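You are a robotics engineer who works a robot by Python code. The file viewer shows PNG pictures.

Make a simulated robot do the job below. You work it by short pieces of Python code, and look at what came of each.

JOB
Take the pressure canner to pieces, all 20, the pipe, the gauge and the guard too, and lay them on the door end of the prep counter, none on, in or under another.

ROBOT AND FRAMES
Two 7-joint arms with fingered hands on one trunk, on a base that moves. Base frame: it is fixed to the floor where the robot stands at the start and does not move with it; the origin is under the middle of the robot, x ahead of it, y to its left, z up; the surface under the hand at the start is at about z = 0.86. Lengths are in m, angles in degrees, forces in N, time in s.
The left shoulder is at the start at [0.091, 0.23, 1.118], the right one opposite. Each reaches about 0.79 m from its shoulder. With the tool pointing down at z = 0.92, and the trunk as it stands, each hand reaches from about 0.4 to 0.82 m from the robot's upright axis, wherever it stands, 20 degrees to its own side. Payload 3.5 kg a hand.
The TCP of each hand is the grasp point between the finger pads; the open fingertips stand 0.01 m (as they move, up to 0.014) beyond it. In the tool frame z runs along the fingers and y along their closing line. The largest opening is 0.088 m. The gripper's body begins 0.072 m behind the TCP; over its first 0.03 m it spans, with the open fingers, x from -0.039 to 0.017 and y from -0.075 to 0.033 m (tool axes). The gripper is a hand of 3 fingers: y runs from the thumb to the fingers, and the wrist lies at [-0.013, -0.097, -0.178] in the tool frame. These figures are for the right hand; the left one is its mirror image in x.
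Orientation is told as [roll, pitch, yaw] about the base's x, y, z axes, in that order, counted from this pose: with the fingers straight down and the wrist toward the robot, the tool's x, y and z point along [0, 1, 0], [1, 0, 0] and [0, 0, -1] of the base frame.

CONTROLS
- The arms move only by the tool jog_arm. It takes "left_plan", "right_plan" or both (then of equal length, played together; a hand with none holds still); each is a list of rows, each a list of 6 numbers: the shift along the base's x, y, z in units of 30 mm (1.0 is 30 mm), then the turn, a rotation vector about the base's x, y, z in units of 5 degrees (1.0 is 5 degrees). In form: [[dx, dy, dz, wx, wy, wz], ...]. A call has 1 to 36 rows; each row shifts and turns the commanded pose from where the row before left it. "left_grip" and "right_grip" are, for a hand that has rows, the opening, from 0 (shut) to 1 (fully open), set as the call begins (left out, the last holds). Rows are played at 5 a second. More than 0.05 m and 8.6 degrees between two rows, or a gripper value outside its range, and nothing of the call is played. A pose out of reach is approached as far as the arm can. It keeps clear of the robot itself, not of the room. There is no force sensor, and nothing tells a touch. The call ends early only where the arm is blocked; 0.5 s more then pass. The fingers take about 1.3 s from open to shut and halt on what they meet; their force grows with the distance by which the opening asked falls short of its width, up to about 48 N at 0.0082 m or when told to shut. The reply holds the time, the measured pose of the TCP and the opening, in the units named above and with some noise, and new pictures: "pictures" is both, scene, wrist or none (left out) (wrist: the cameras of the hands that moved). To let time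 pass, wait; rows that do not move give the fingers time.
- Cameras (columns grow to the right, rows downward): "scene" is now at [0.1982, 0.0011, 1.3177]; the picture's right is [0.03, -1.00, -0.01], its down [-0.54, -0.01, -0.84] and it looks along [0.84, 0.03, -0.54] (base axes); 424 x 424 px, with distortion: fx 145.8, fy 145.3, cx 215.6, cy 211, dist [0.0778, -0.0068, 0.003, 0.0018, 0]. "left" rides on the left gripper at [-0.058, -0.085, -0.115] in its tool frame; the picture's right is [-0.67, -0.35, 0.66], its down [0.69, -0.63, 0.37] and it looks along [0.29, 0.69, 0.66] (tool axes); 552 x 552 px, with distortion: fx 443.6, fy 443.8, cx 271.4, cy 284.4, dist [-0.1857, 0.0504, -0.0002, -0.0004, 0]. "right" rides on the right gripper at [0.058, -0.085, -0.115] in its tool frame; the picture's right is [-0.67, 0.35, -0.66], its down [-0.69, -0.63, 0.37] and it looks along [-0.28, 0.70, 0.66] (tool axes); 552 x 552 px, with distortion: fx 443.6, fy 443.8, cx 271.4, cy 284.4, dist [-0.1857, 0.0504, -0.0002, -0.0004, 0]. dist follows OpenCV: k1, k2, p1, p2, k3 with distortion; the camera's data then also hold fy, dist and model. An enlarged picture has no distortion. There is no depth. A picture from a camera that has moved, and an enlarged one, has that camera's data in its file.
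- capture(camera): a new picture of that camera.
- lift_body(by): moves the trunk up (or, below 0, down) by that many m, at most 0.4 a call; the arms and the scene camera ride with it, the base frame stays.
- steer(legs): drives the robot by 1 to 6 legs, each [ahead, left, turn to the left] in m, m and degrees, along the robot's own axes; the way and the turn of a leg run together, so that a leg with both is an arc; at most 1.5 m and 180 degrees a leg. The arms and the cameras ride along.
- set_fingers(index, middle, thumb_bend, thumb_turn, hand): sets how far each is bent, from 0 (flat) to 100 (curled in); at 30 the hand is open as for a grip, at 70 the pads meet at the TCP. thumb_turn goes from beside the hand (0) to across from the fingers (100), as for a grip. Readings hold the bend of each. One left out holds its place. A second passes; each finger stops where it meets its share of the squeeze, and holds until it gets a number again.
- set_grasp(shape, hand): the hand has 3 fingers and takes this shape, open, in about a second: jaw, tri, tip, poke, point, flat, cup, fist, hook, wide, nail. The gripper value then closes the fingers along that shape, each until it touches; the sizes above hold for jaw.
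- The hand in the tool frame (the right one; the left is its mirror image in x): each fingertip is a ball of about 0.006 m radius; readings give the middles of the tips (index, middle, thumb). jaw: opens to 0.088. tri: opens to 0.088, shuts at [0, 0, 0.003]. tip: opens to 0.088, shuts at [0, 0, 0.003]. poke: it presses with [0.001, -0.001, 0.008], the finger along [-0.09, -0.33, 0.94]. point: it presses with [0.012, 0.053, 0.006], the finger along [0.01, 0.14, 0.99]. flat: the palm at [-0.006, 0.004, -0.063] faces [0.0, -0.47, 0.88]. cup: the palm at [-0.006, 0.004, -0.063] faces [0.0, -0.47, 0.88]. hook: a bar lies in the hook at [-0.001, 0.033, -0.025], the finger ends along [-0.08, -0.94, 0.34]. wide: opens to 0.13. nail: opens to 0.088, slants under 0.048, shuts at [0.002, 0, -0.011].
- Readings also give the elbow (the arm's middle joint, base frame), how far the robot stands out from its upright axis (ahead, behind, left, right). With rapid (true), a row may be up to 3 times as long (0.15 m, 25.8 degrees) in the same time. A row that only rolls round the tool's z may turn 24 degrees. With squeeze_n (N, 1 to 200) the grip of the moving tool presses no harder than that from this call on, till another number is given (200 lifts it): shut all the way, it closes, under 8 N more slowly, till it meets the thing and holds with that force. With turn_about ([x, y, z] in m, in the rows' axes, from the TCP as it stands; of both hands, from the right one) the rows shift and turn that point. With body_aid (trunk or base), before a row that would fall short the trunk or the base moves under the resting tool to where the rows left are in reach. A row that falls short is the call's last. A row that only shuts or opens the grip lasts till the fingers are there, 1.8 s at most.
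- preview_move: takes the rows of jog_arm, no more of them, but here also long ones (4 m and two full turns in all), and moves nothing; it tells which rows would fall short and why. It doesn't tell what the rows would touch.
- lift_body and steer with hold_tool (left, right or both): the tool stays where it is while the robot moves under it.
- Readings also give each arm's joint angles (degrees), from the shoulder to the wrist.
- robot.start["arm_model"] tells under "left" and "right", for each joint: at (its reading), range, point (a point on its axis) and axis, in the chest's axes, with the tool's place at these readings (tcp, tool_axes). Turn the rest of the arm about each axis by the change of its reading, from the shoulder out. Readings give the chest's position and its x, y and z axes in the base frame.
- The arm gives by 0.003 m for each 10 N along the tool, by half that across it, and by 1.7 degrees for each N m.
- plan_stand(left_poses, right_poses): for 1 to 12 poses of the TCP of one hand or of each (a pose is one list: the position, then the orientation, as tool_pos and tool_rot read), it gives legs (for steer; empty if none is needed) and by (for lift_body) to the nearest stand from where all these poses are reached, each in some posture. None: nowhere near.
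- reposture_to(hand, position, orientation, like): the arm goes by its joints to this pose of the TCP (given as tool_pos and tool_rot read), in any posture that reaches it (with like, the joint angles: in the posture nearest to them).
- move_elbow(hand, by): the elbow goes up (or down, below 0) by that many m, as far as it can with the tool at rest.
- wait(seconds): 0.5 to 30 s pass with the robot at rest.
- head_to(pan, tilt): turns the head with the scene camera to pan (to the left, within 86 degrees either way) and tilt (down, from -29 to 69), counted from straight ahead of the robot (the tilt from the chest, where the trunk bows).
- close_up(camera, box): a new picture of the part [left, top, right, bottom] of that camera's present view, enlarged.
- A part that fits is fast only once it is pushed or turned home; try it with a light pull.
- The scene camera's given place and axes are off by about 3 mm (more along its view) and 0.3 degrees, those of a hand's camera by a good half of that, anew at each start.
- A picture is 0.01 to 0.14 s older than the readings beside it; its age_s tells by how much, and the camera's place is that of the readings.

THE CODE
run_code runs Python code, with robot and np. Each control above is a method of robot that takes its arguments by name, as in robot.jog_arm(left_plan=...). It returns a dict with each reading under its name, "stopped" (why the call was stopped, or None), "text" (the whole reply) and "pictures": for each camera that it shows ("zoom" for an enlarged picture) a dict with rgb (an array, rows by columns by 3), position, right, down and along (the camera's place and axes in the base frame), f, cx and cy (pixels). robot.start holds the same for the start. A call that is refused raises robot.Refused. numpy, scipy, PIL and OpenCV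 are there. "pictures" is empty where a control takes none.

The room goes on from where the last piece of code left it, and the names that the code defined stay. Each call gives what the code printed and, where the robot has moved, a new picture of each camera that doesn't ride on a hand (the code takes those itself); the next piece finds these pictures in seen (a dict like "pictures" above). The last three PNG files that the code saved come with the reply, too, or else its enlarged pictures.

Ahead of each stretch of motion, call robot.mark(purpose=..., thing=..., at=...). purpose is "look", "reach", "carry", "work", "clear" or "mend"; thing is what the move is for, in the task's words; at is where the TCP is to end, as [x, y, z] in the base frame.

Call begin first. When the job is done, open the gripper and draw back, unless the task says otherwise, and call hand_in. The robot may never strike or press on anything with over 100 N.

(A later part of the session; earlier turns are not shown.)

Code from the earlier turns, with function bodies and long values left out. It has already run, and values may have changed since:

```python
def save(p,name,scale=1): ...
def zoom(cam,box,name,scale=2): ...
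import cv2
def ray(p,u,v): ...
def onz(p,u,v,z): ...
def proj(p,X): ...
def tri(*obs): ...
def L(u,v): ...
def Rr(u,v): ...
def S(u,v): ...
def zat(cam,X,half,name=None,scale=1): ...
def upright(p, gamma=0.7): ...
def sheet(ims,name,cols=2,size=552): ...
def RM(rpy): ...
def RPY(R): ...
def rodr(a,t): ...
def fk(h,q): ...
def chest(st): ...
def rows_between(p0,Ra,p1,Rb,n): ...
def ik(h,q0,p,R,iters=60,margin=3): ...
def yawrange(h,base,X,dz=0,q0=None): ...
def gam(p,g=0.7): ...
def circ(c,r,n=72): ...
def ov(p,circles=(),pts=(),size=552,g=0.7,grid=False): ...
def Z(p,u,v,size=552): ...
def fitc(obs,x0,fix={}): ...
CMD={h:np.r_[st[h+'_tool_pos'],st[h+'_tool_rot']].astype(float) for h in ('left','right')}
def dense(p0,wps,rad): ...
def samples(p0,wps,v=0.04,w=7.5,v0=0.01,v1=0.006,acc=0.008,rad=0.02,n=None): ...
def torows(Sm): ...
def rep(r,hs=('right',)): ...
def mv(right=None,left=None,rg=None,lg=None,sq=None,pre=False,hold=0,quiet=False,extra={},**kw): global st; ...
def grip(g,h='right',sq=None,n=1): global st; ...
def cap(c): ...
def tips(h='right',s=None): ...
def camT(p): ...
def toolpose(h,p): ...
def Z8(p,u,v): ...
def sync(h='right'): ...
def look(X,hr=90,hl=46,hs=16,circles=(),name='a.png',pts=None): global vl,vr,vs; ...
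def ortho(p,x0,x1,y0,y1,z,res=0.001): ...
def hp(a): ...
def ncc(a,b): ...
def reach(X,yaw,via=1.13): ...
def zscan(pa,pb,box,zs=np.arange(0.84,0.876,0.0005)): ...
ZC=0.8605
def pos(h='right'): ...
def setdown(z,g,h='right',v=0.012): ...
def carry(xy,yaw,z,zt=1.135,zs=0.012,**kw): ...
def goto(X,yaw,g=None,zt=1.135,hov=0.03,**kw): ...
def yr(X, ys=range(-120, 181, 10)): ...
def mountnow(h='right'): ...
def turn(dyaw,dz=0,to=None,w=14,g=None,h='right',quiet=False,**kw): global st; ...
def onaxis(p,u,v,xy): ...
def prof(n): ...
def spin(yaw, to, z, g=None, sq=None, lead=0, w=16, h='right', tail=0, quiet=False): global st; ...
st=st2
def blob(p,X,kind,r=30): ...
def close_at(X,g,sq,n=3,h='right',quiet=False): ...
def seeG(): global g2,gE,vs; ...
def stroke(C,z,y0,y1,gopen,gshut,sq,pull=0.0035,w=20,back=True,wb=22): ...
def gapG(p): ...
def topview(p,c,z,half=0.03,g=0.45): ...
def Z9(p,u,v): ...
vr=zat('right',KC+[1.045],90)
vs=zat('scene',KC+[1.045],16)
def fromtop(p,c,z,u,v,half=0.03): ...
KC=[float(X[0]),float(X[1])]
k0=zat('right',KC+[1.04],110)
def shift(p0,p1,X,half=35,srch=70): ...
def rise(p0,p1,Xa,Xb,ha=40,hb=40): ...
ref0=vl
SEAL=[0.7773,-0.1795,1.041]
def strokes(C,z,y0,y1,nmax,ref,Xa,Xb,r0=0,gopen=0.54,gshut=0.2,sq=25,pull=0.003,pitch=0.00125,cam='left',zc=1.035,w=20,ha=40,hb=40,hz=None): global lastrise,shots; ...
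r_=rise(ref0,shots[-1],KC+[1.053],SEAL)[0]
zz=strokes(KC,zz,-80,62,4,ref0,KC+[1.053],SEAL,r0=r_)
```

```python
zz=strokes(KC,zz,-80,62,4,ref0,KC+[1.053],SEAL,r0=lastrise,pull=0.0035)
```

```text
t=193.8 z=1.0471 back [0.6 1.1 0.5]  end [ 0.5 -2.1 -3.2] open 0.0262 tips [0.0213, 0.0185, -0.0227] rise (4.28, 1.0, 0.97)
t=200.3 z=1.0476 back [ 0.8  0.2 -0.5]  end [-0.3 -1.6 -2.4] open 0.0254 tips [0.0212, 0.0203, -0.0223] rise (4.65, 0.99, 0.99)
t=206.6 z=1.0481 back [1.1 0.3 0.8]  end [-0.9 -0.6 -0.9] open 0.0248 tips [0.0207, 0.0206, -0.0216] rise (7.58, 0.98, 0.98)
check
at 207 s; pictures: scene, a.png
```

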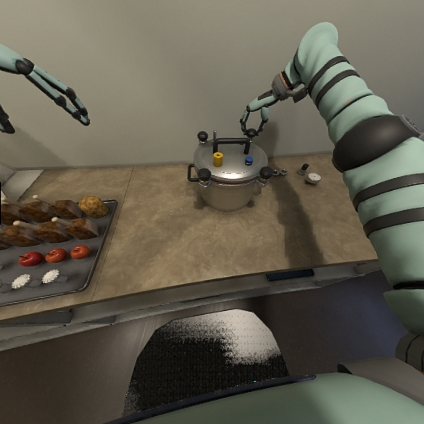

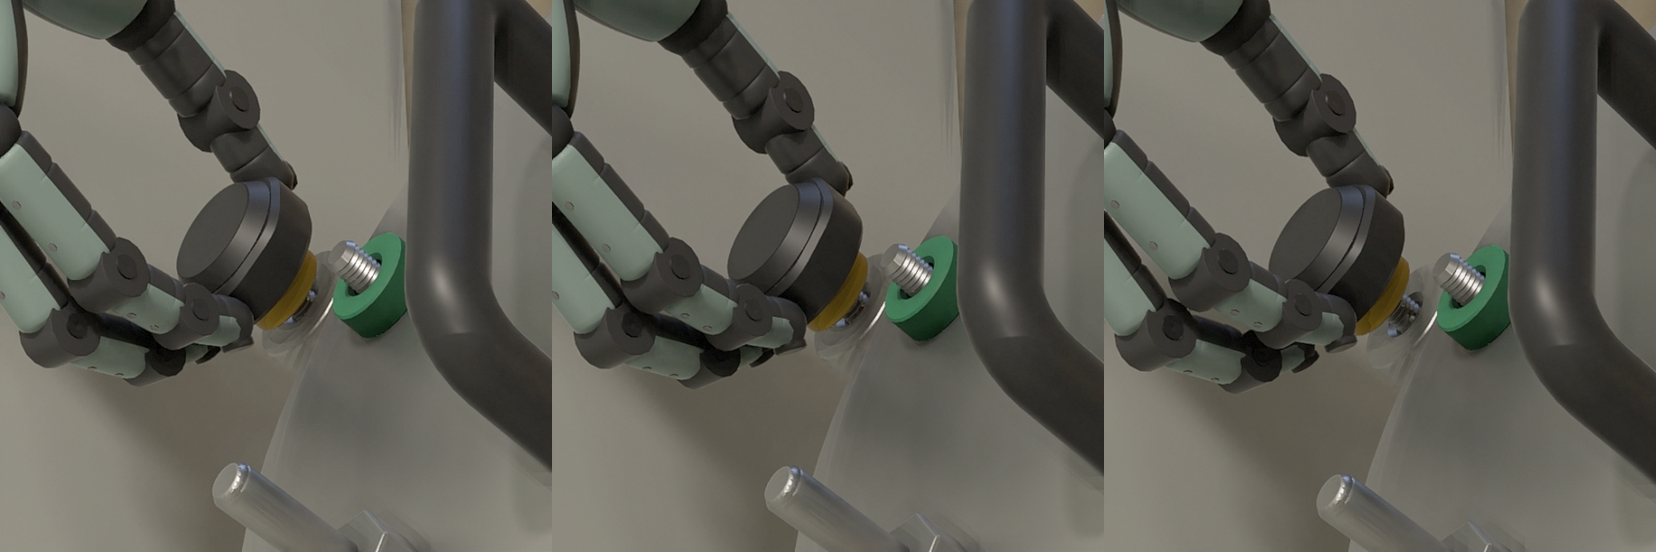

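```python
robot.mark(purpose='carry',thing='far right clamp knob',at=[0.72,-0.44,0.878])
c=CMD['right'].copy()
mv([[c[0],c[1],1.062,0,0,62],[c[0],c[1],1.08,0,0,45]],v=0.015,v0=0.005,rad=0.004); print(st['right_fingertips'])
look(KC+[1.05],hr=130,hl=50,hs=16)
```

```text
t=208.4 right [0.8143, -0.2265, 1.0789] [-0.1, 0.0, 45.3] err_mm [ 0.8  0.4 -1.1] [-0.1  0.   0.3] open 0.0248 stop None
[[0.007, 0.0207, 0.0036], [-0.0098, 0.0206, 0.0035], [-0.0001, -0.0216, 0.0019]]
at 208 s; pictures: scene, a.png
```

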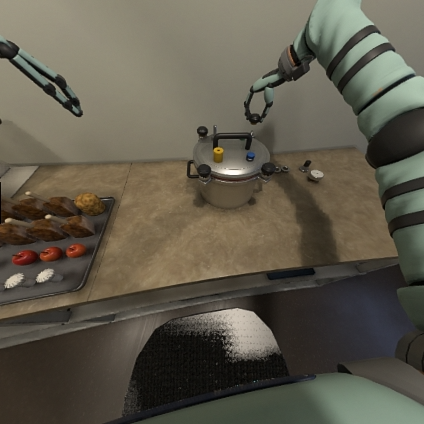

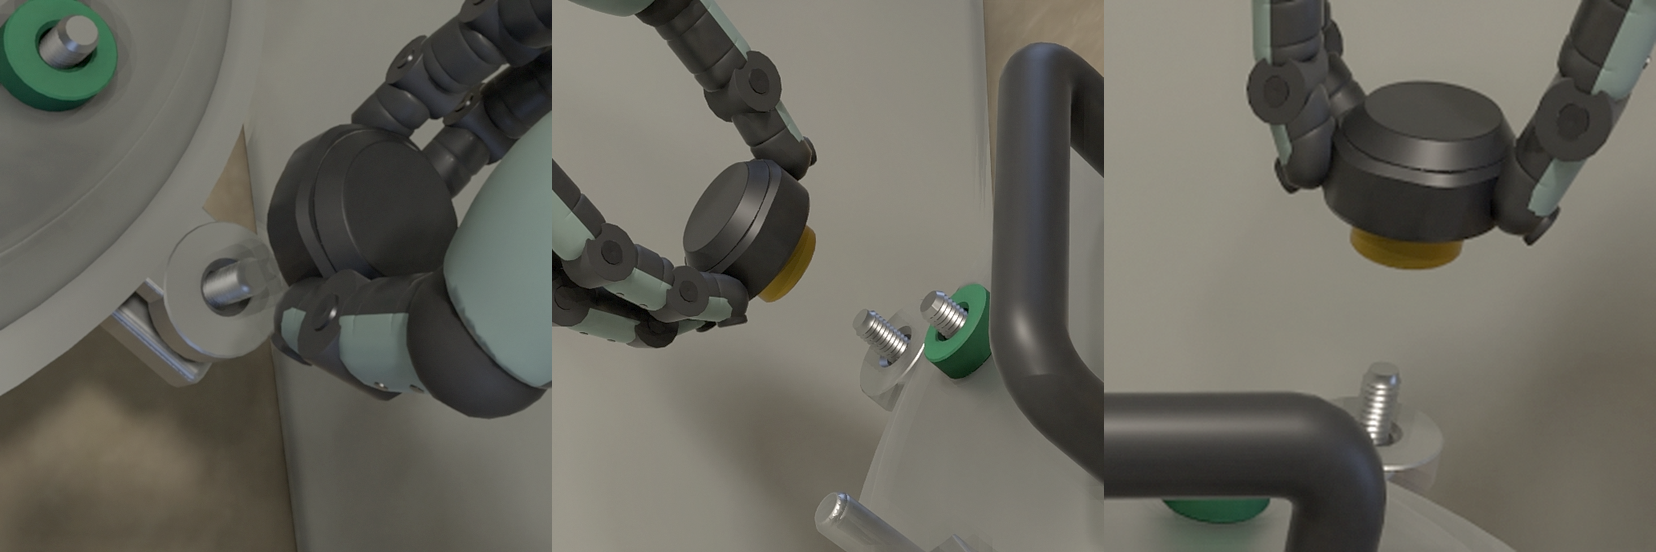

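```python
carry([0.715,-0.44],12,ZC+0.017,zt=1.08); print(st['right_fingertips'])
assert st['right_opening']>0.021
setdown(ZC+0.0165,0.55)
v0=cap('right')
KC=[0.607,-0.199]
robot.mark(purpose='reach',thing='near right clamp knob',at=KC+[1.043])
sync(); c=CMD['right']
mv([[c[0],c[1],0.93,0,0,12],[c[0]-0.03,c[1],1.09,0,0,-20],KC+[1.10,0,0,-80],KC+[1.066,0,0,-90]],rad=[0.02,(0.1,0.08),(0.04,0.02)])
vr=zat('right',KC+[1.045],90); vs=zat('scene',KC+[1.045],20); vl=zat('left',KC+[1.045],46)
sheet([ov(vr,[(KC+[1.0505],0.013)]),topview(vr,KC,1.0505),ov(vs),ov(v0),ov(vl),topview(vl,KC,1.0515)],'a.png',3)
```

```text
t=211.5 right [0.7132, -0.4407, 0.891] [-0.1, -0.2, 12.3] err_mm [-1.8 -0.7  1.5] [-0.1 -0.2  0.3] open 0.027 stop None
[[0.004, 0.0211, 0.003], [-0.0078, 0.0211, 0.0037], [0.0003, -0.0218, 0.002]]
t=212.4 right [0.7134, -0.4413, 0.8778] [-0.1, -0.3, 12.3] err_mm [-1.6 -1.3  2.3] [-0.1 -0.3  0.3] open 0.0271 stop None
t=214.3 right [0.7128, -0.4405, 0.8767] [-0.1, -0.2, 12.3] err_mm [-2.2 -0.5  1.2] [-0.1 -0.2  0.3] open 0.0485 stop None
t=219.1 right [0.6081, -0.1977, 1.0662] [-0.1, -0.3, -90.0] err_mm [1.1 1.3 0.2] [-0.1 -0.3  0. ] open 0.0482 stop None
at 219 s; pictures: scene, a.png
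```

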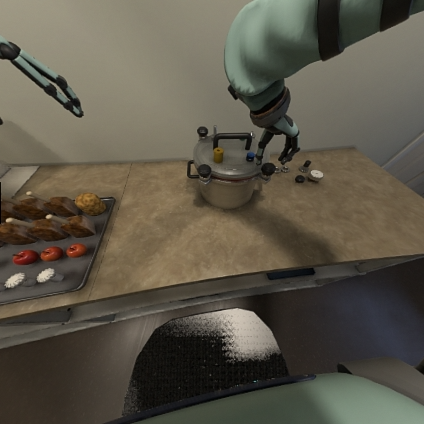

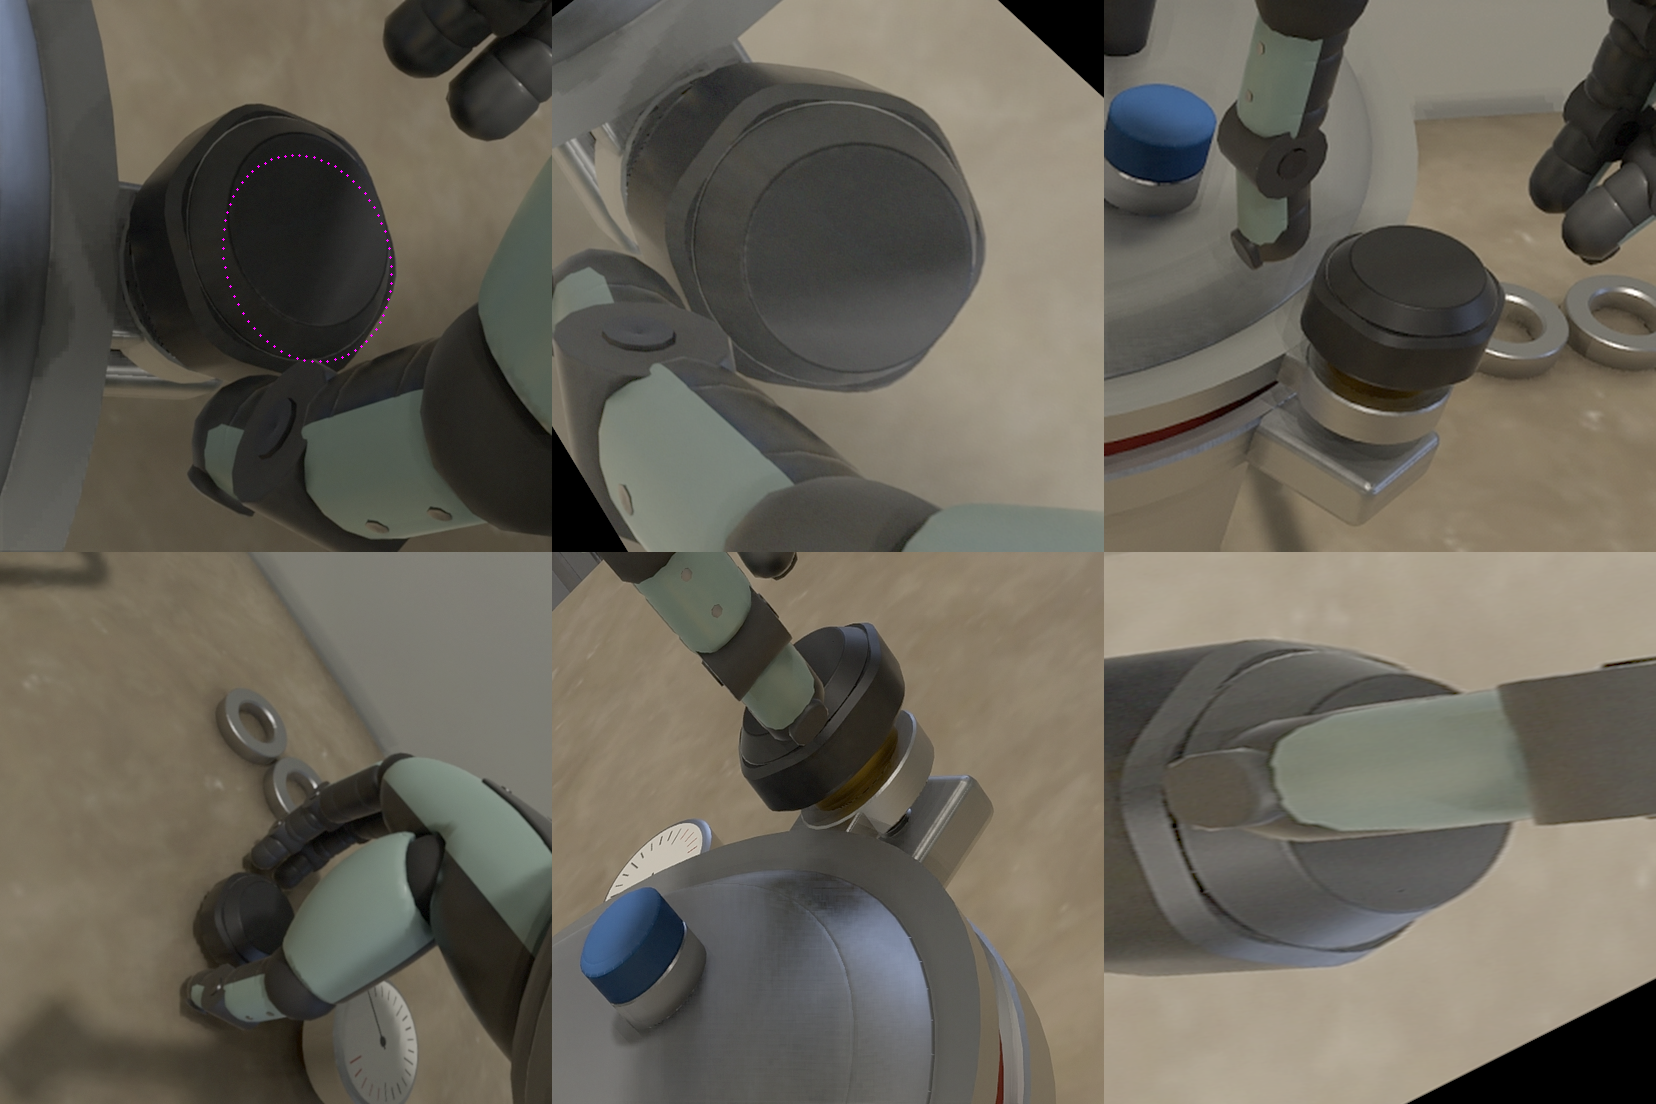

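```python
KC=[0.6085,-0.2016]
sync()
mv([KC+[1.0435,0,0,-90]],v=0.012)
robot.mark(purpose='work',thing='near right clamp knob',at=KC+[1.048])
close_at(KC+[1.0432],0.2,25); print(st['right_fingertips'])
spin(92,KC,1.0445,w=14)
look(KC+[1.035],hr=110,hl=46,hs=20)
```

```text
t=220.1 right [0.6086, -0.2023, 1.0436] [-0.1, -0.4, -89.9] err_mm [ 0.1 -0.7  0.1] [-0.1 -0.4  0.1] open 0.0482 stop None
t=221.5 right [0.6081, -0.2027, 1.0434] [-0.1, -0.3, -90.1] err_mm [-0.4 -1.1  0.2] [-0.1 -0.3 -0.1] open 0.0252 stop None
[[0.006, 0.0198, 0.0029], [-0.0095, 0.0188, 0.0023], [-0.0011, -0.0226, 0.0019]]
t=224.8 right [0.6103, -0.2009, 1.0435] [0.1, -0.5, 92.4] err_mm [ 1.8  0.7 -1. ] [ 0.1 -0.5  0.4] open 0.0242 stop None
   tips y [0.0206, 0.0188, -0.0218] x [0.0052, -0.0095, 0.0006]
at 225 s; pictures: scene, a.png
```

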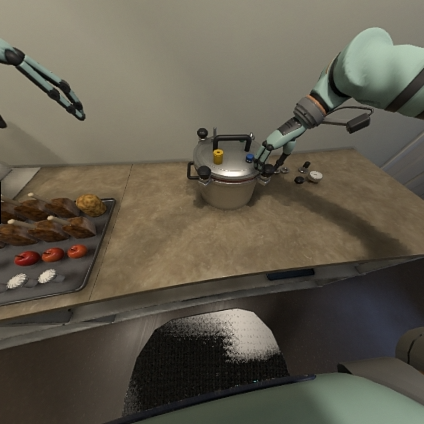

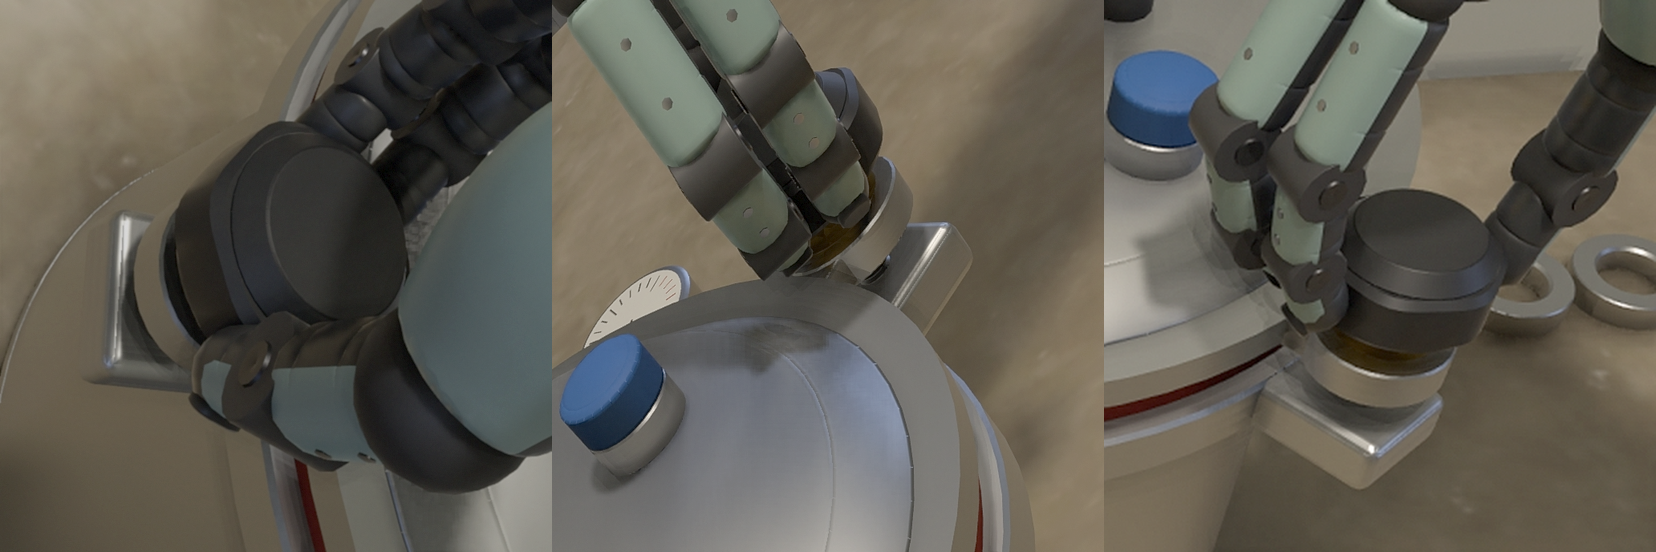

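```python
ref0=vs; Xa=onz(*Z(vs,1430,245),1.05); Xb=onz(*Z(vs,1378,450),1.012)
zz=strokes(KC,1.0438,-92,93,6,ref0,Xa,Xb,pull=0.001,cam='scene',hz=20)
```

```text
t=232.0 z=1.0438 back [-0.8  1.2 -0.4]  end [ 1.  -1.  -0.5] open 0.0251 tips [0.0208, 0.02, -0.0215] rise (2.42, 0.97, 0.98)
check
at 232 s; pictures: scene, a.png
```

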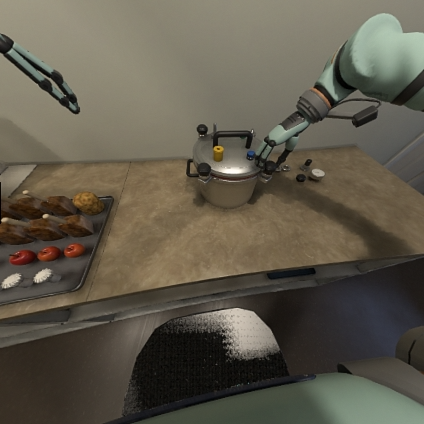

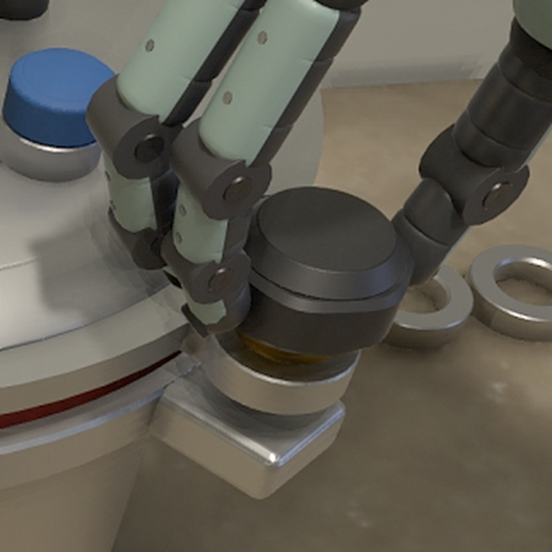

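```python
def rise(p0,p1,Xa,Xb,ha=40,hb=40):
    da,qa=shift(p0,p1,Xa,ha); db,qb=shift(p0,p1,Xb,hb)
    Xa=np.array(Xa); Xb=np.array(Xb)
    ea=proj(p0,Xa)+da-proj(p1,Xa); eb=proj(p0,Xb)+db-proj(p1,Xb)
    up=proj(p1,Xa+[0,0,0.001])-proj(p1,Xa)
    return round(float((ea-eb)@up/(up@up)),2),round(qa,2),round(qb,2)
r_=rise(ref0,shots[-1],Xa,Xb); print(r_)
zz=strokes(KC,zz,-92,93,5,ref0,Xa,Xb,r0=r_[0],pull=0.001,cam='scene',hz=20)
```

```text
(0.89, 0.97, 0.98)
t=239.2 z=1.0444 back [ 0.  0. -1.]  end [ 1.2  0.2 -1.3] open 0.0242 tips [0.021, 0.0197, -0.0203] rise (1.22, 0.99, 0.98)
t=246.4 z=1.0451 back [0.7 0.2 0.6]  end [ 1.6  0.1 -0.5] open 0.0231 tips [0.0202, 0.0187, -0.0212] rise (1.97, 0.95, 0.98)
t=253.6 z=1.0457 back [-1.6 -0.6  0.1]  end [ 0.  -1.2 -0.8] open 0.0257 tips [0.0209, 0.0202, -0.0213] rise (2.46, 0.99, 0.99)
t=260.7 z=1.0464 back [0.1 0.7 0.6]  end [ 0.  -0.1  1.4] open 0.0261 tips [0.0216, 0.0201, -0.021] rise (3.14, 0.98, 0.99)
t=267.9 z=1.0470 back [-0.4 -0.7  1.3]  end [ 0.8  0.7 -0.2] open 0.025 tips [0.021, 0.0188, -0.0217] rise (3.83, 0.97, 0.98)
at 268 s; pictures: scene, a.png
```

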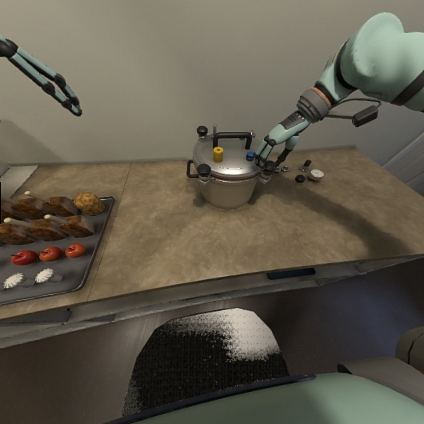

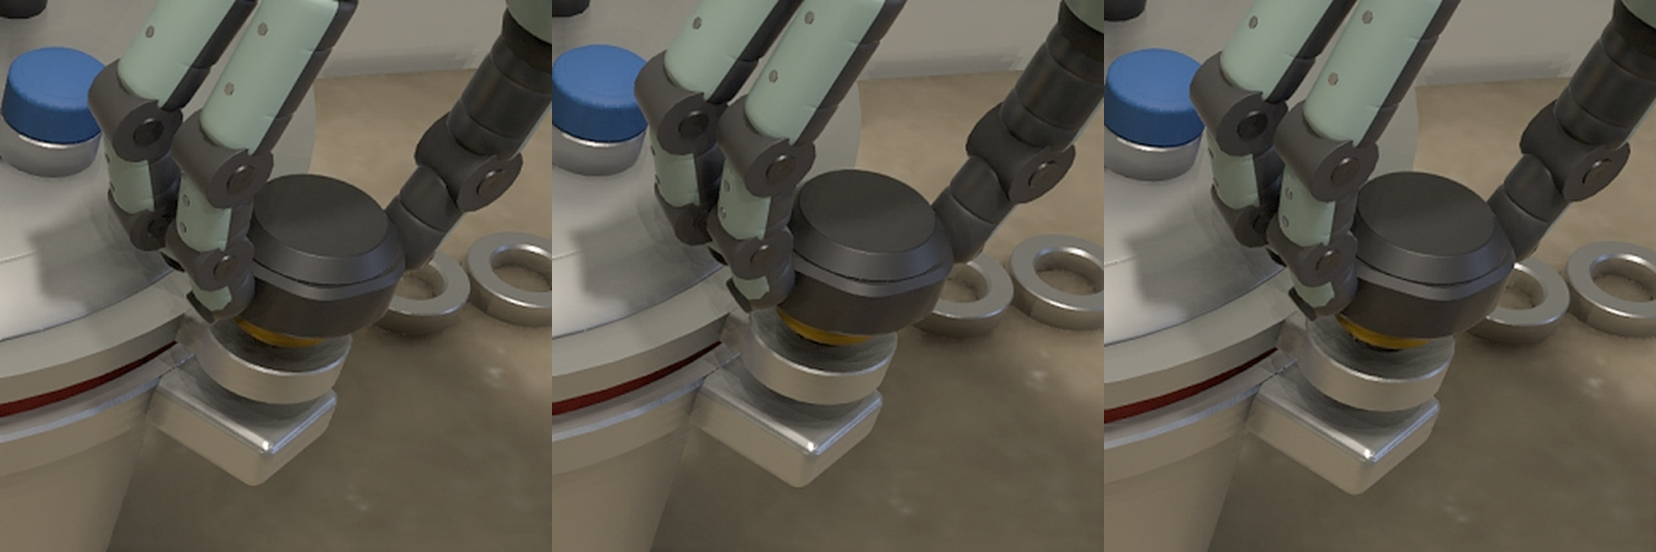

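```python
zz=strokes(KC,zz,-93,96,1,ref0,Xa,Xb,r0=lastrise,pull=0.004,cam='scene',hz=20)
```

```text
t=275.1 z=1.0477 back [ 1.6 -0.8  0.7]  end [ 0.6 -0.7 -0.1] open 0.0247 tips [0.0218, 0.0189, -0.0204] rise (7.58, 0.92, 0.97)
check
at 275 s; pictures: scene, a.png
```

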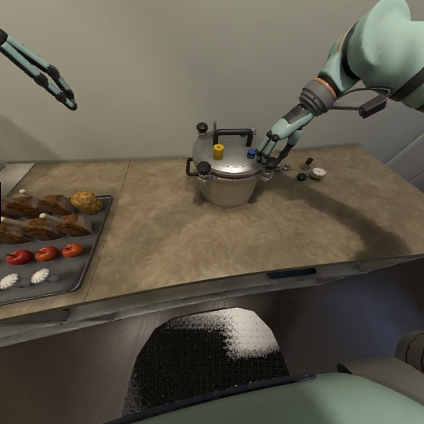

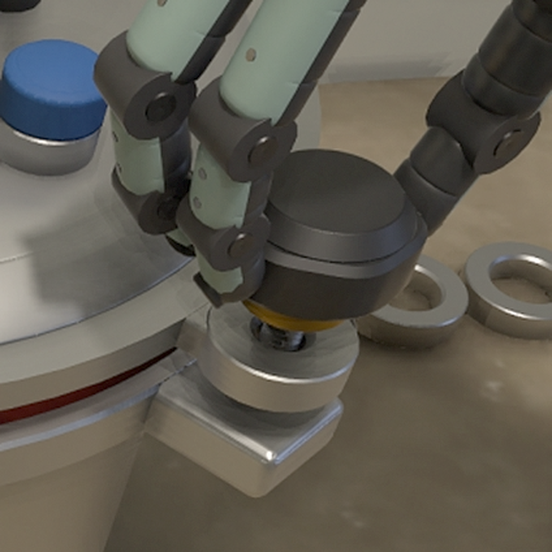

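```python
robot.mark(purpose='carry',thing='near right clamp knob',at=[0.718,-0.385,0.878])
PL=[0.6615,-0.168]
plR=zat('right',PL+[1.048],60); plL=zat('left',PL+[1.048],46); plS=zat('scene',PL+[1.048],14)
sync(); c=CMD['right'].copy()
mv([[c[0],c[1],1.085,0,0,92],[0.718,-0.385,1.07,0,0,30],[0.718,-0.385,ZC+0.029,0,0,22]],rad=[(0.012,0.03),(0.06,0.1)],v0=0.005,v1=0.01); print(st['right_fingertips'])
assert st['right_opening']>0.021
setdown(ZC+0.0163,0.55)
sheet([ov(plR),ov(plL),ov(plS),ov(cap('right'))],'a.png',2)
```

```text
t=278.8 right [0.7163, -0.3857, 0.8895] [0.2, -0.2, 21.8] err_mm [-1.7 -0.7 -0. ] [ 0.2 -0.2 -0.2] open 0.0249 stop None
[[0.0048, 0.0219, 0.0036], [-0.0089, 0.02, 0.0029], [-0.0011, -0.0204, 0.0024]]
t=279.6 right [0.7172, -0.3851, 0.8777] [0.2, -0.3, 21.9] err_mm [-0.8 -0.1  0.9] [ 0.2 -0.3 -0.1] open 0.0249 stop None
t=281.8 right [0.7182, -0.3836, 0.8772] [0.2, -0.2, 21.9] err_mm [0.2 1.4 0.4] [ 0.2 -0.2 -0.1] open 0.0487 stop None
at 282 s; pictures: scene, a.png
```

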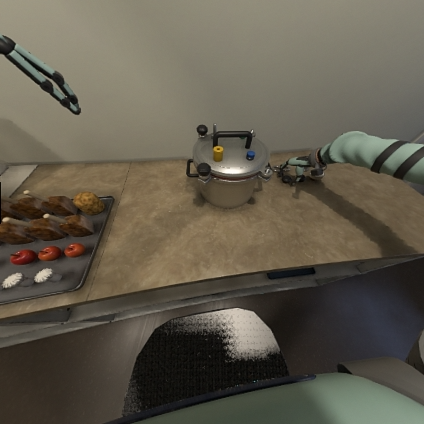

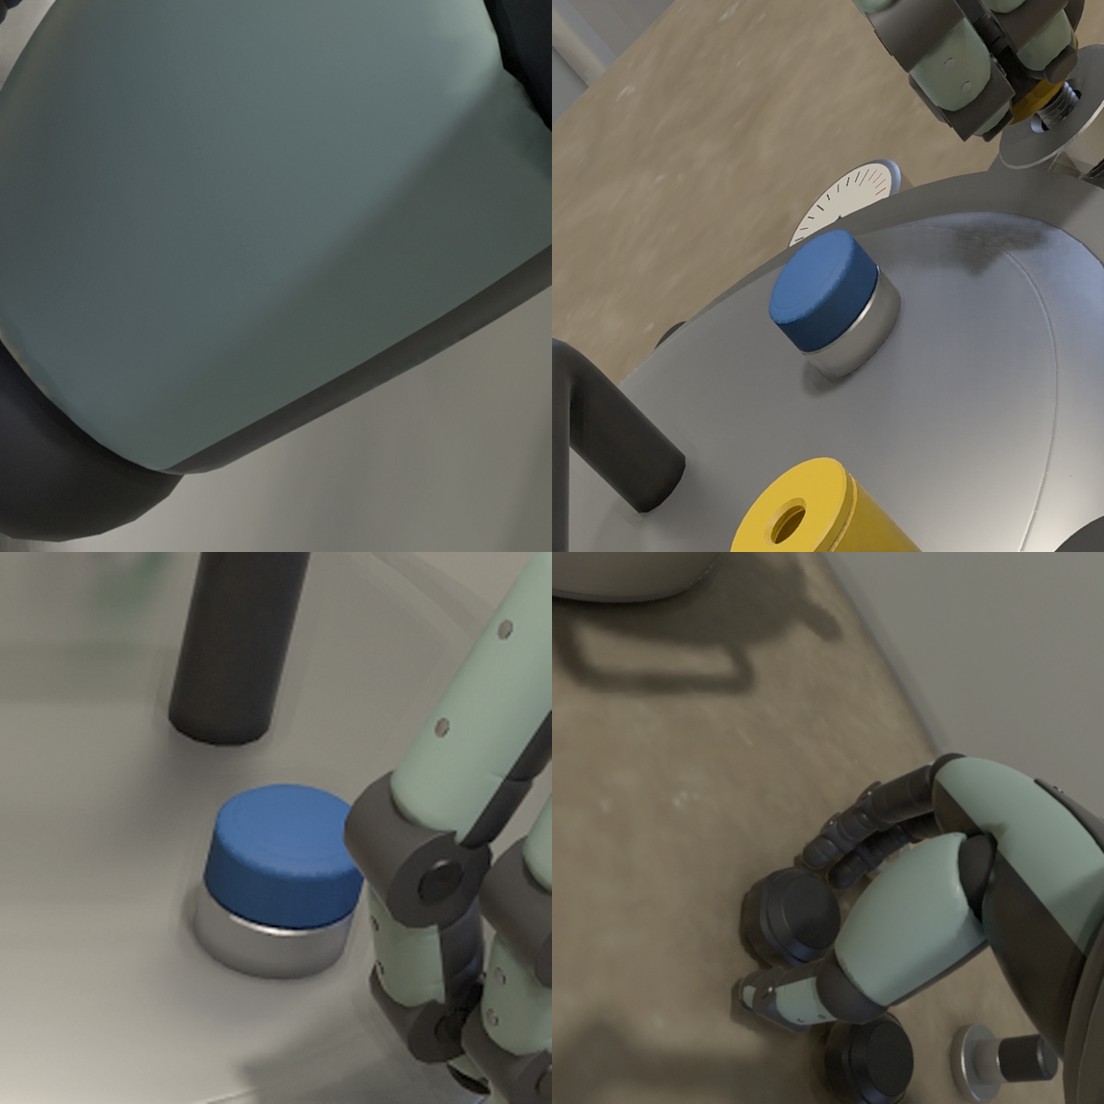

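```python
print(tri(Z(plL,812,275),Z(plS,288,826)), onz(*Z(plL,812,275),1.0535))
PL=[0.6625,-0.1665]
robot.mark(purpose='reach',thing='blue overpressure plug',at=PL+[1.0505])
sync(); c=CMD['right']
mv([[c[0],c[1],0.93,0,0,22],[c[0]-0.03,c[1],1.095,0,0,35],PL+[1.10,0,0,55],PL+[1.068,0,0,58]],rad=[0.02,(0.1,0.08),(0.04,0.02)])
vr=zat('right',PL+[1.05],70); vs=zat('scene',PL+[1.05],16); vl=zat('left',PL+[1.05],46)
sheet([ov(vr,[(PL+[1.052],0.01)]),topview(vr,PL,1.052),ov(vs),ov(vl)],'a.png',2)
```

```text
(array([ 0.6617, -0.1694,  1.0509]), [0.001, 0.001]) [ 0.6613 -0.1662  1.0535]
t=284.9 right [0.6608, -0.1676, 1.0696] [-0.3, -0.5, 57.7] err_mm [-1.7 -1.1  1.6] [-0.3 -0.5 -0.3] open 0.0488 stop None
at 285 s; pictures: scene, a.png
```

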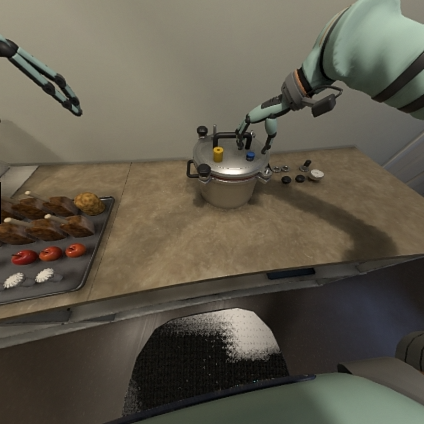

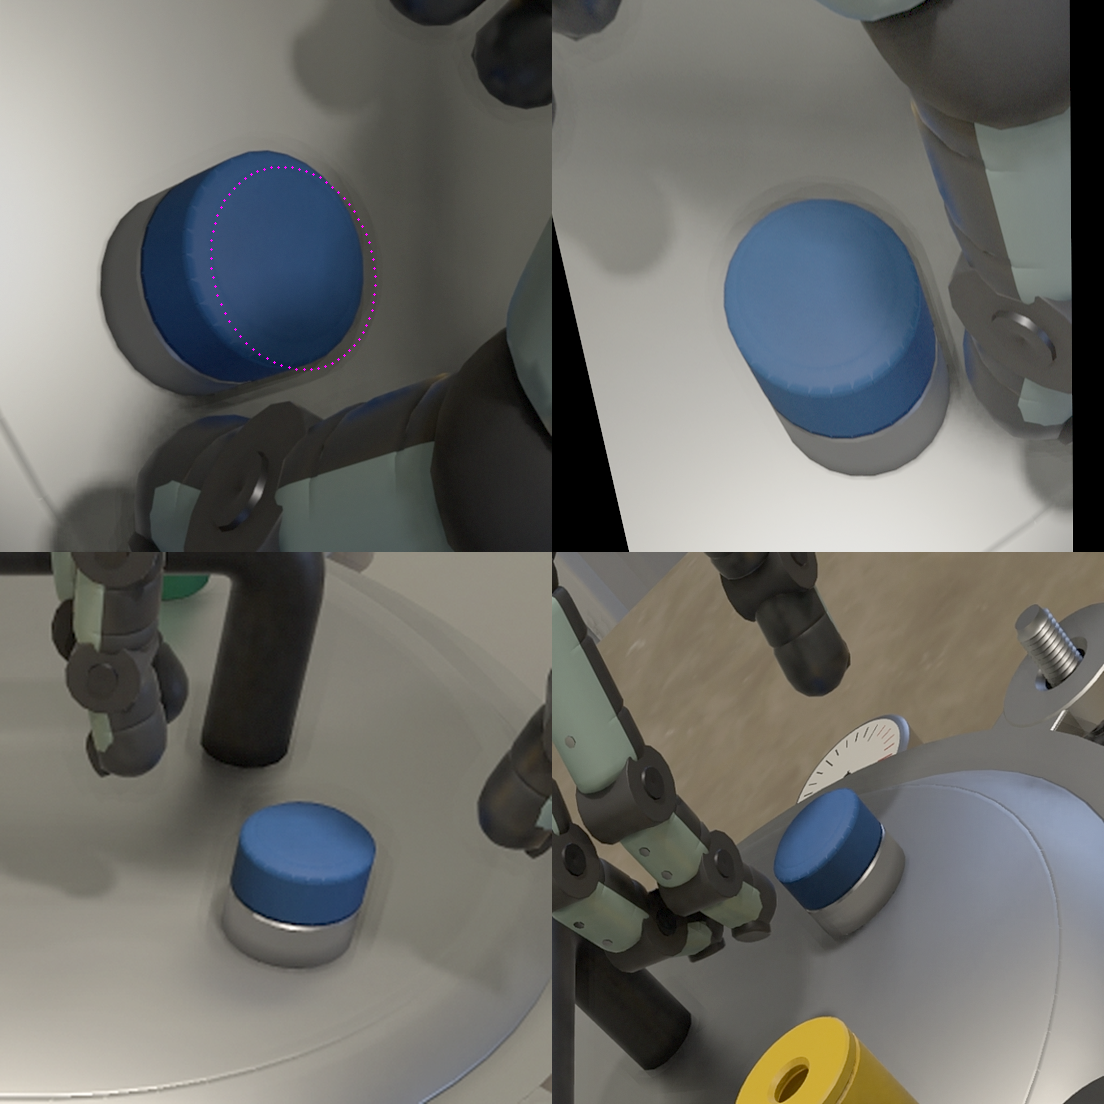

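```python
print(tri(fromtop(vr,PL,1.052,822,296),Z(vl,815,833)))
PL=[0.6608,-0.1662]
sync()
mv([PL+[1.0508,0,0,58]],v=0.012,rg=0.42)
close_at(PL+[1.0508],0.05,20); print(st['right_fingertips'])
robot.mark(purpose='work',thing='blue overpressure plug',at=PL+[1.075])
c=CMD['right'].copy(); c[2]+=0.005
mv([c],v=0.004,v0=0.002,v1=0.002); print(st['right_fingertips'])
look(PL+[1.05],hr=90,hl=46,hs=16)
```

```text
(array([ 0.6618, -0.1658,  1.0522]), [0.0013, 0.0013])
t=285.8 right [0.6609, -0.1649, 1.0506] [-0.3, -0.5, 57.7] err_mm [ 0.1  1.3 -0.2] [-0.3 -0.5 -0.3] open 0.0337 stop None
t=287.9 right [0.6615, -0.1657, 1.0526] [-0.3, -0.5, 57.7] err_mm [0.7 0.5 1.8] [-0.3 -0.5 -0.3] open 0.0026 stop None
[[0.0056, -0.0004, -0.0004], [-0.0096, 0.0022, 0.0012], [-0.0005, 0.0028, -0.0023]]
t=288.7 right [0.6618, -0.1677, 1.0544] [-0.3, -0.5, 57.7] err_mm [ 1.  -1.5 -1.4] [-0.3 -0.5 -0.3] open 0.0052 stop None
[[0.0045, 0.0083, 0.0024], [-0.0089, 0.0082, 0.0027], [0.0, -0.009, 0.0027]]
at 289 s; pictures: scene, a.png
```

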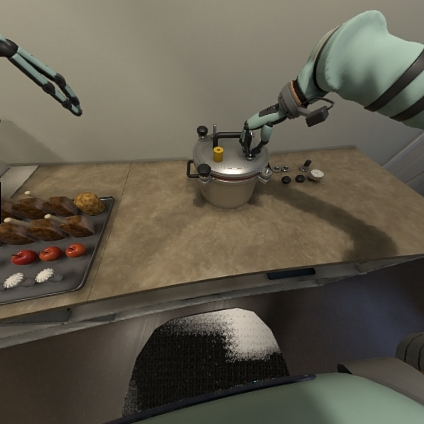

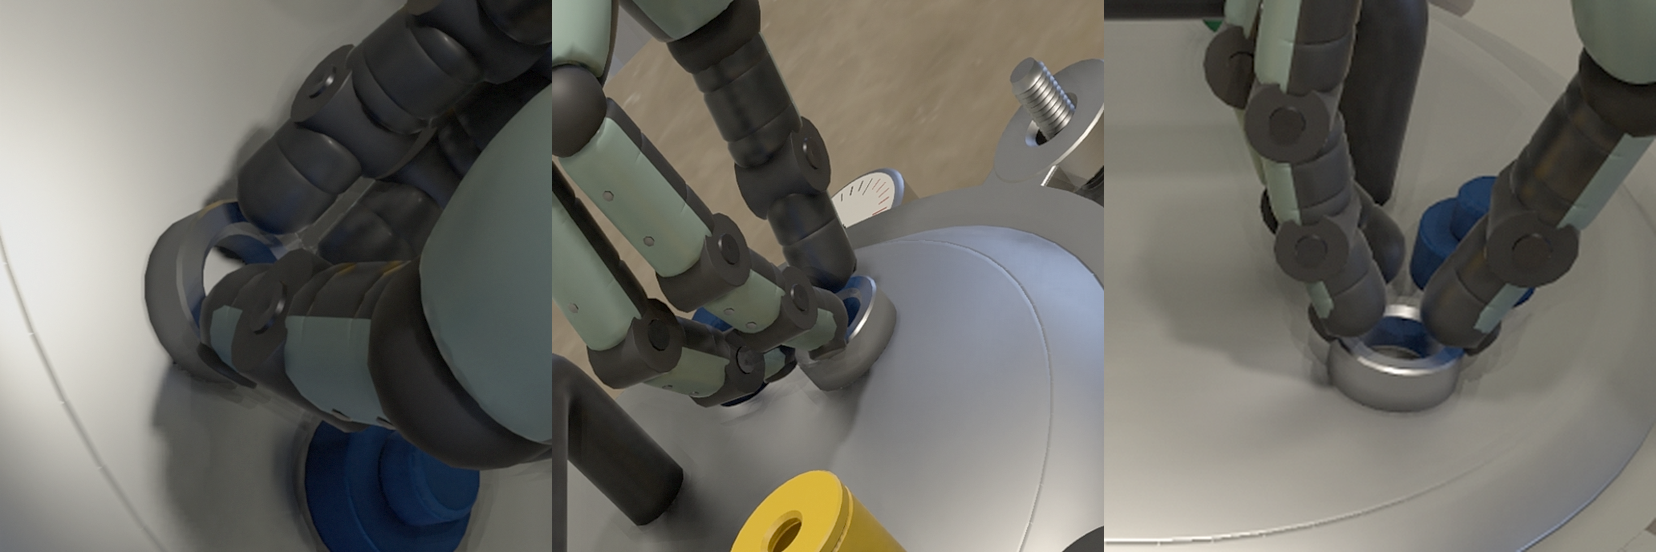

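```python
robot.mark(purpose='mend',thing='blue overpressure plug',at=[0.68,-0.19,1.05])
PL2=onz(*Z(vr,400,490),1.045)[:2]; print(PL2)
sync(); c=CMD['right'].copy()
mv([[c[0],c[1],1.068,0,0,58],[c[0]+0.008,c[1]-0.014,1.082,0,0,58]],v=0.015,rad=0.006)
PL2=list(PL2)
vr=zat('right',PL2+[1.045],90); vs=zat('scene',PL2+[1.045],16); vl=zat('left',PL2+[1.045],46)
sheet([ov(vr),ov(cap('right')),ov(vs),ov(vl)],'a.png',2)
```

```text
[ 0.682 -0.19 ]
t=290.2 right [0.6693, -0.18, 1.0814] [-0.3, -0.5, 57.7] err_mm [-0.5  1.7 -0.6] [-0.3 -0.5 -0.3] open 0.0051 stop None
at 290 s; pictures: scene, a.png
```

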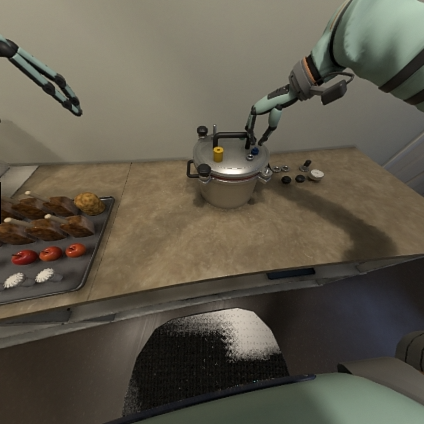

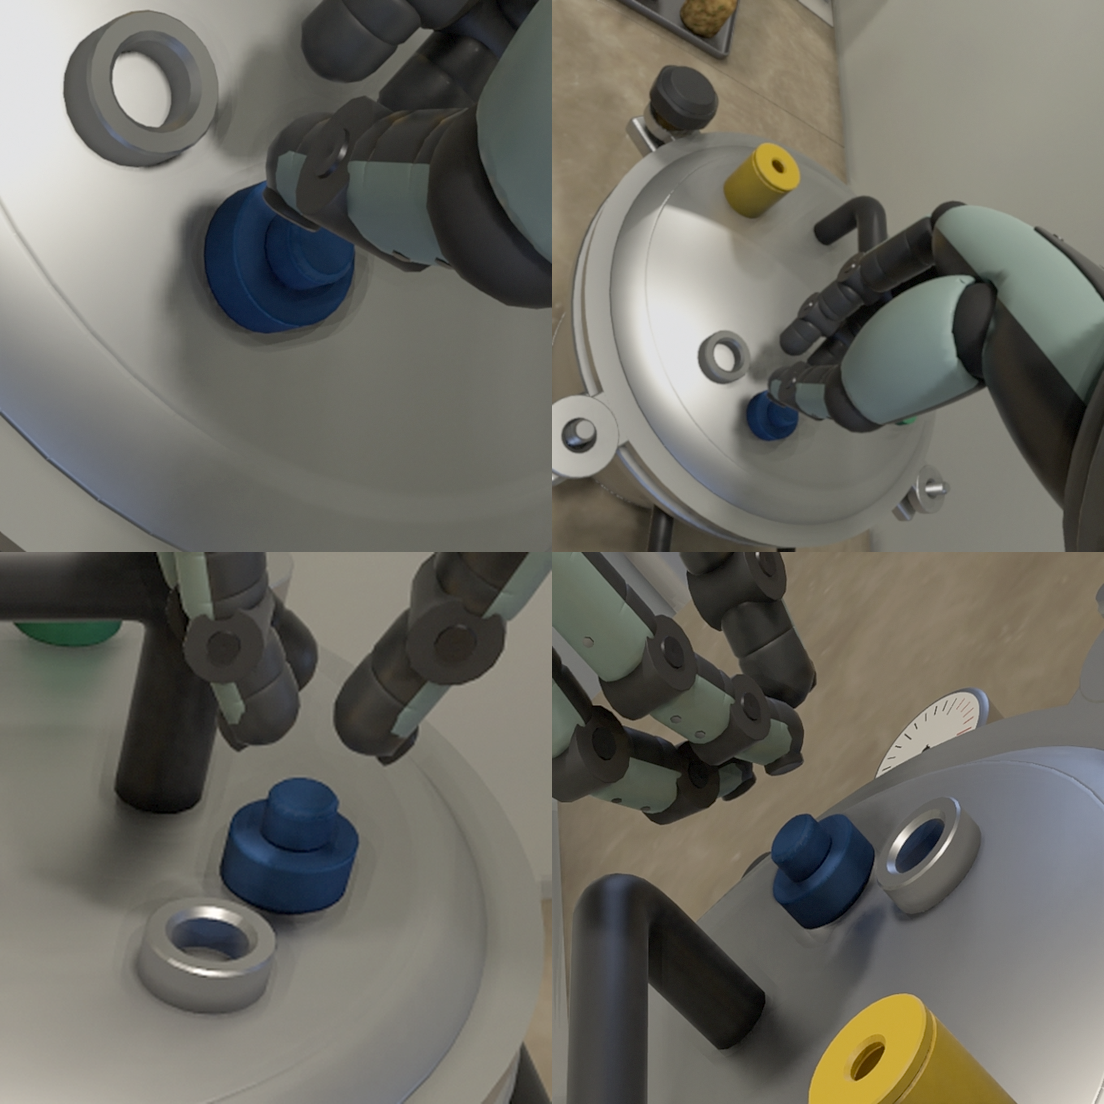

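```python
X,e=tri(Z(vr,315,243),Z(vl,793,836)); print(X,e,tri(Z(vr,315,243),Z(vs,302,798)))
print('head top',fitc([Z(vr,*a) for a in [(236,230),(240,280),(275,320),(320,318),(350,290)]],[0.685,-0.19,1.044,0.0105],{3:0.0100}))
print('leg',onz(*Z(vl,735,1015),1.036),onz(*Z(vs,160,790),1.032))
PL2=[float(X[0]),float(X[1])]
mv([[PL2[0]-0.004,PL2[1],1.098,0,0,20],PL2+[1.092,0,0,-80]],rad=0.02,w=8)
st=robot.set_grasp(shape='nail',hand='right'); print(st['right_fingertips'],st['right_bend'],st['right_opening'])
grip(0.032/0.088); print(st['right_fingertips'],st['right_bend'],st['right_opening'])
look(PL2+[1.07],hr=150,hl=70,hs=26,pts=tips())
```

```text
[ 0.6851 -0.1881  1.0512] [0.0021, 0.0021] (array([ 0.6802, -0.1892,  1.0527]), [0.001, 0.001])
head top (array([ 0.6757, -0.1901,  1.0562,  0.01  ]), 0.0004)
leg [ 0.7201 -0.1793  1.036 ] [ 0.7171 -0.182   1.032 ]
t=295.3 right [0.6839, -0.187, 1.0917] [-0.4, -0.2, -80.2] err_mm [-1.2  1.1 -0.3] [-0.4 -0.2 -0.2] open 0.0051 stop None
[[0.0006, 0.0459, 0.0028], [-0.0071, -0.0044, -0.0368], [0.0023, -0.049, 0.0019]] [32.0, 92.0, 33.0, 98.0] 0.0802
t=298.4 right [0.6839, -0.1871, 1.0917] [-0.4, -0.2, -80.2] err_mm [-1.2  1.  -0.3] [-0.4 -0.2 -0.2] open 0.0315 stop None
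[[0.0011, 0.0226, -0.0111], [-0.0068, -0.0031, -0.0393], [0.0014, -0.0221, -0.0123]] [65.0, 93.0, 46.0, 100.0] 0.0315
at 298 s; pictures: scene, a.png
```

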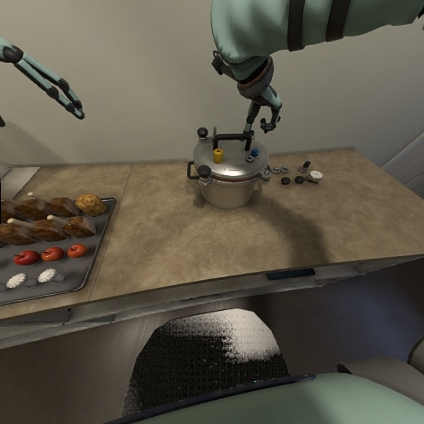

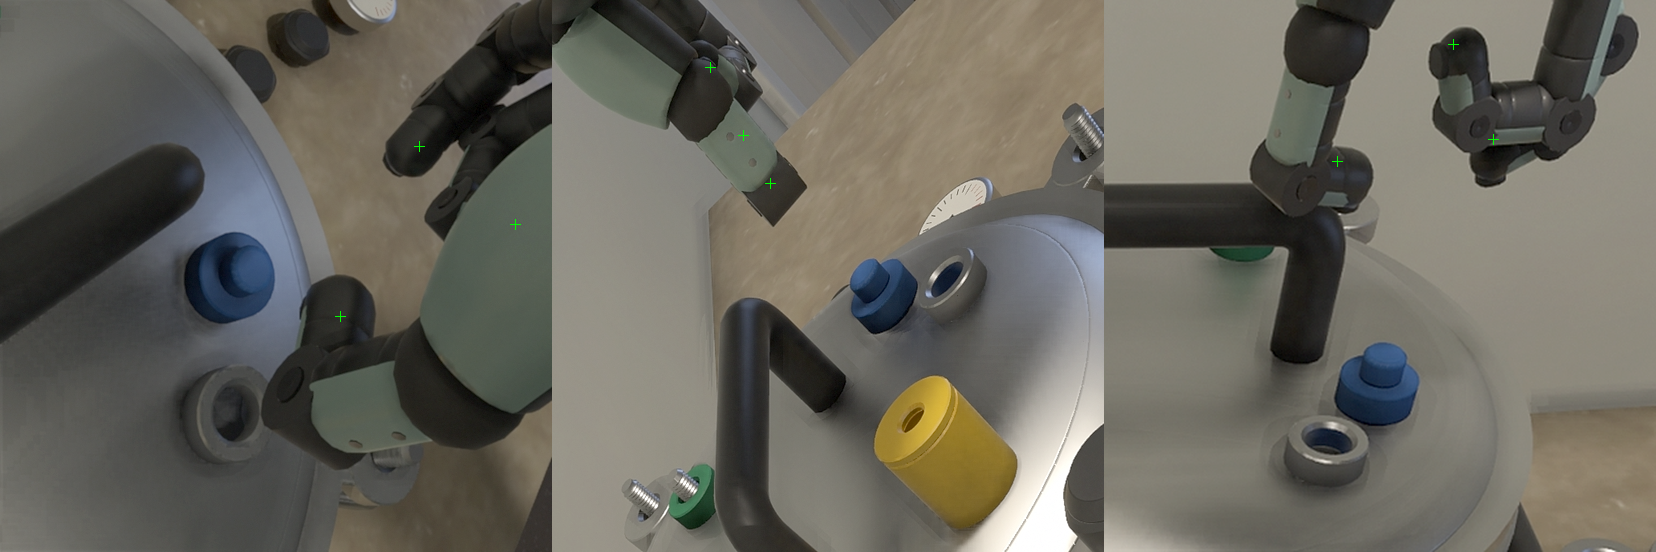

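```python
def totool(X): return (RM(st['right_tool_rot']).T@(np.array(X)-pos())).round(4)
r5=vr; s5=vs
a=zat('right',pos()+[0,-0.01,0.012],110); b=zat('scene',pos()+[0,0,0.012],20); c_=zat('right',PL2+[1.047],46)
sheet([ov(a,size=700),ov(b,size=700),ov(c_,size=700)],'a.png',3,700)
print('plug stem',tri(Z(vr,248,270),Z(vl,866,274)),tri(Z(vr,248,270),Z(vs,1385,355)), tri(Z(vr,248,270),(plR if False else vr,*proj(vr,onz(*Z(vr,248,270),1.05)))) if False else '')
print([onz(*Z(vr,248,270),z_) for z_ in (1.049,1.052)])
```

```text
plug stem (array([ 0.6853, -0.1897,  1.0522]), [0.0002, 0.0002]) (array([ 0.6844, -0.1923,  1.0486]), [0.0004, 0.0004]) 
[array([ 0.6846, -0.1916,  1.049 ]), array([ 0.6854, -0.1897,  1.052 ])]
at 298 s; pictures: none, as the robot has not moved
```

```python
sheet([ov(a,size=700,g=0.5),ov(b,size=700,g=0.5)],'b.png',2,700)
```

```text
at 298 s; pictures: b.png
```

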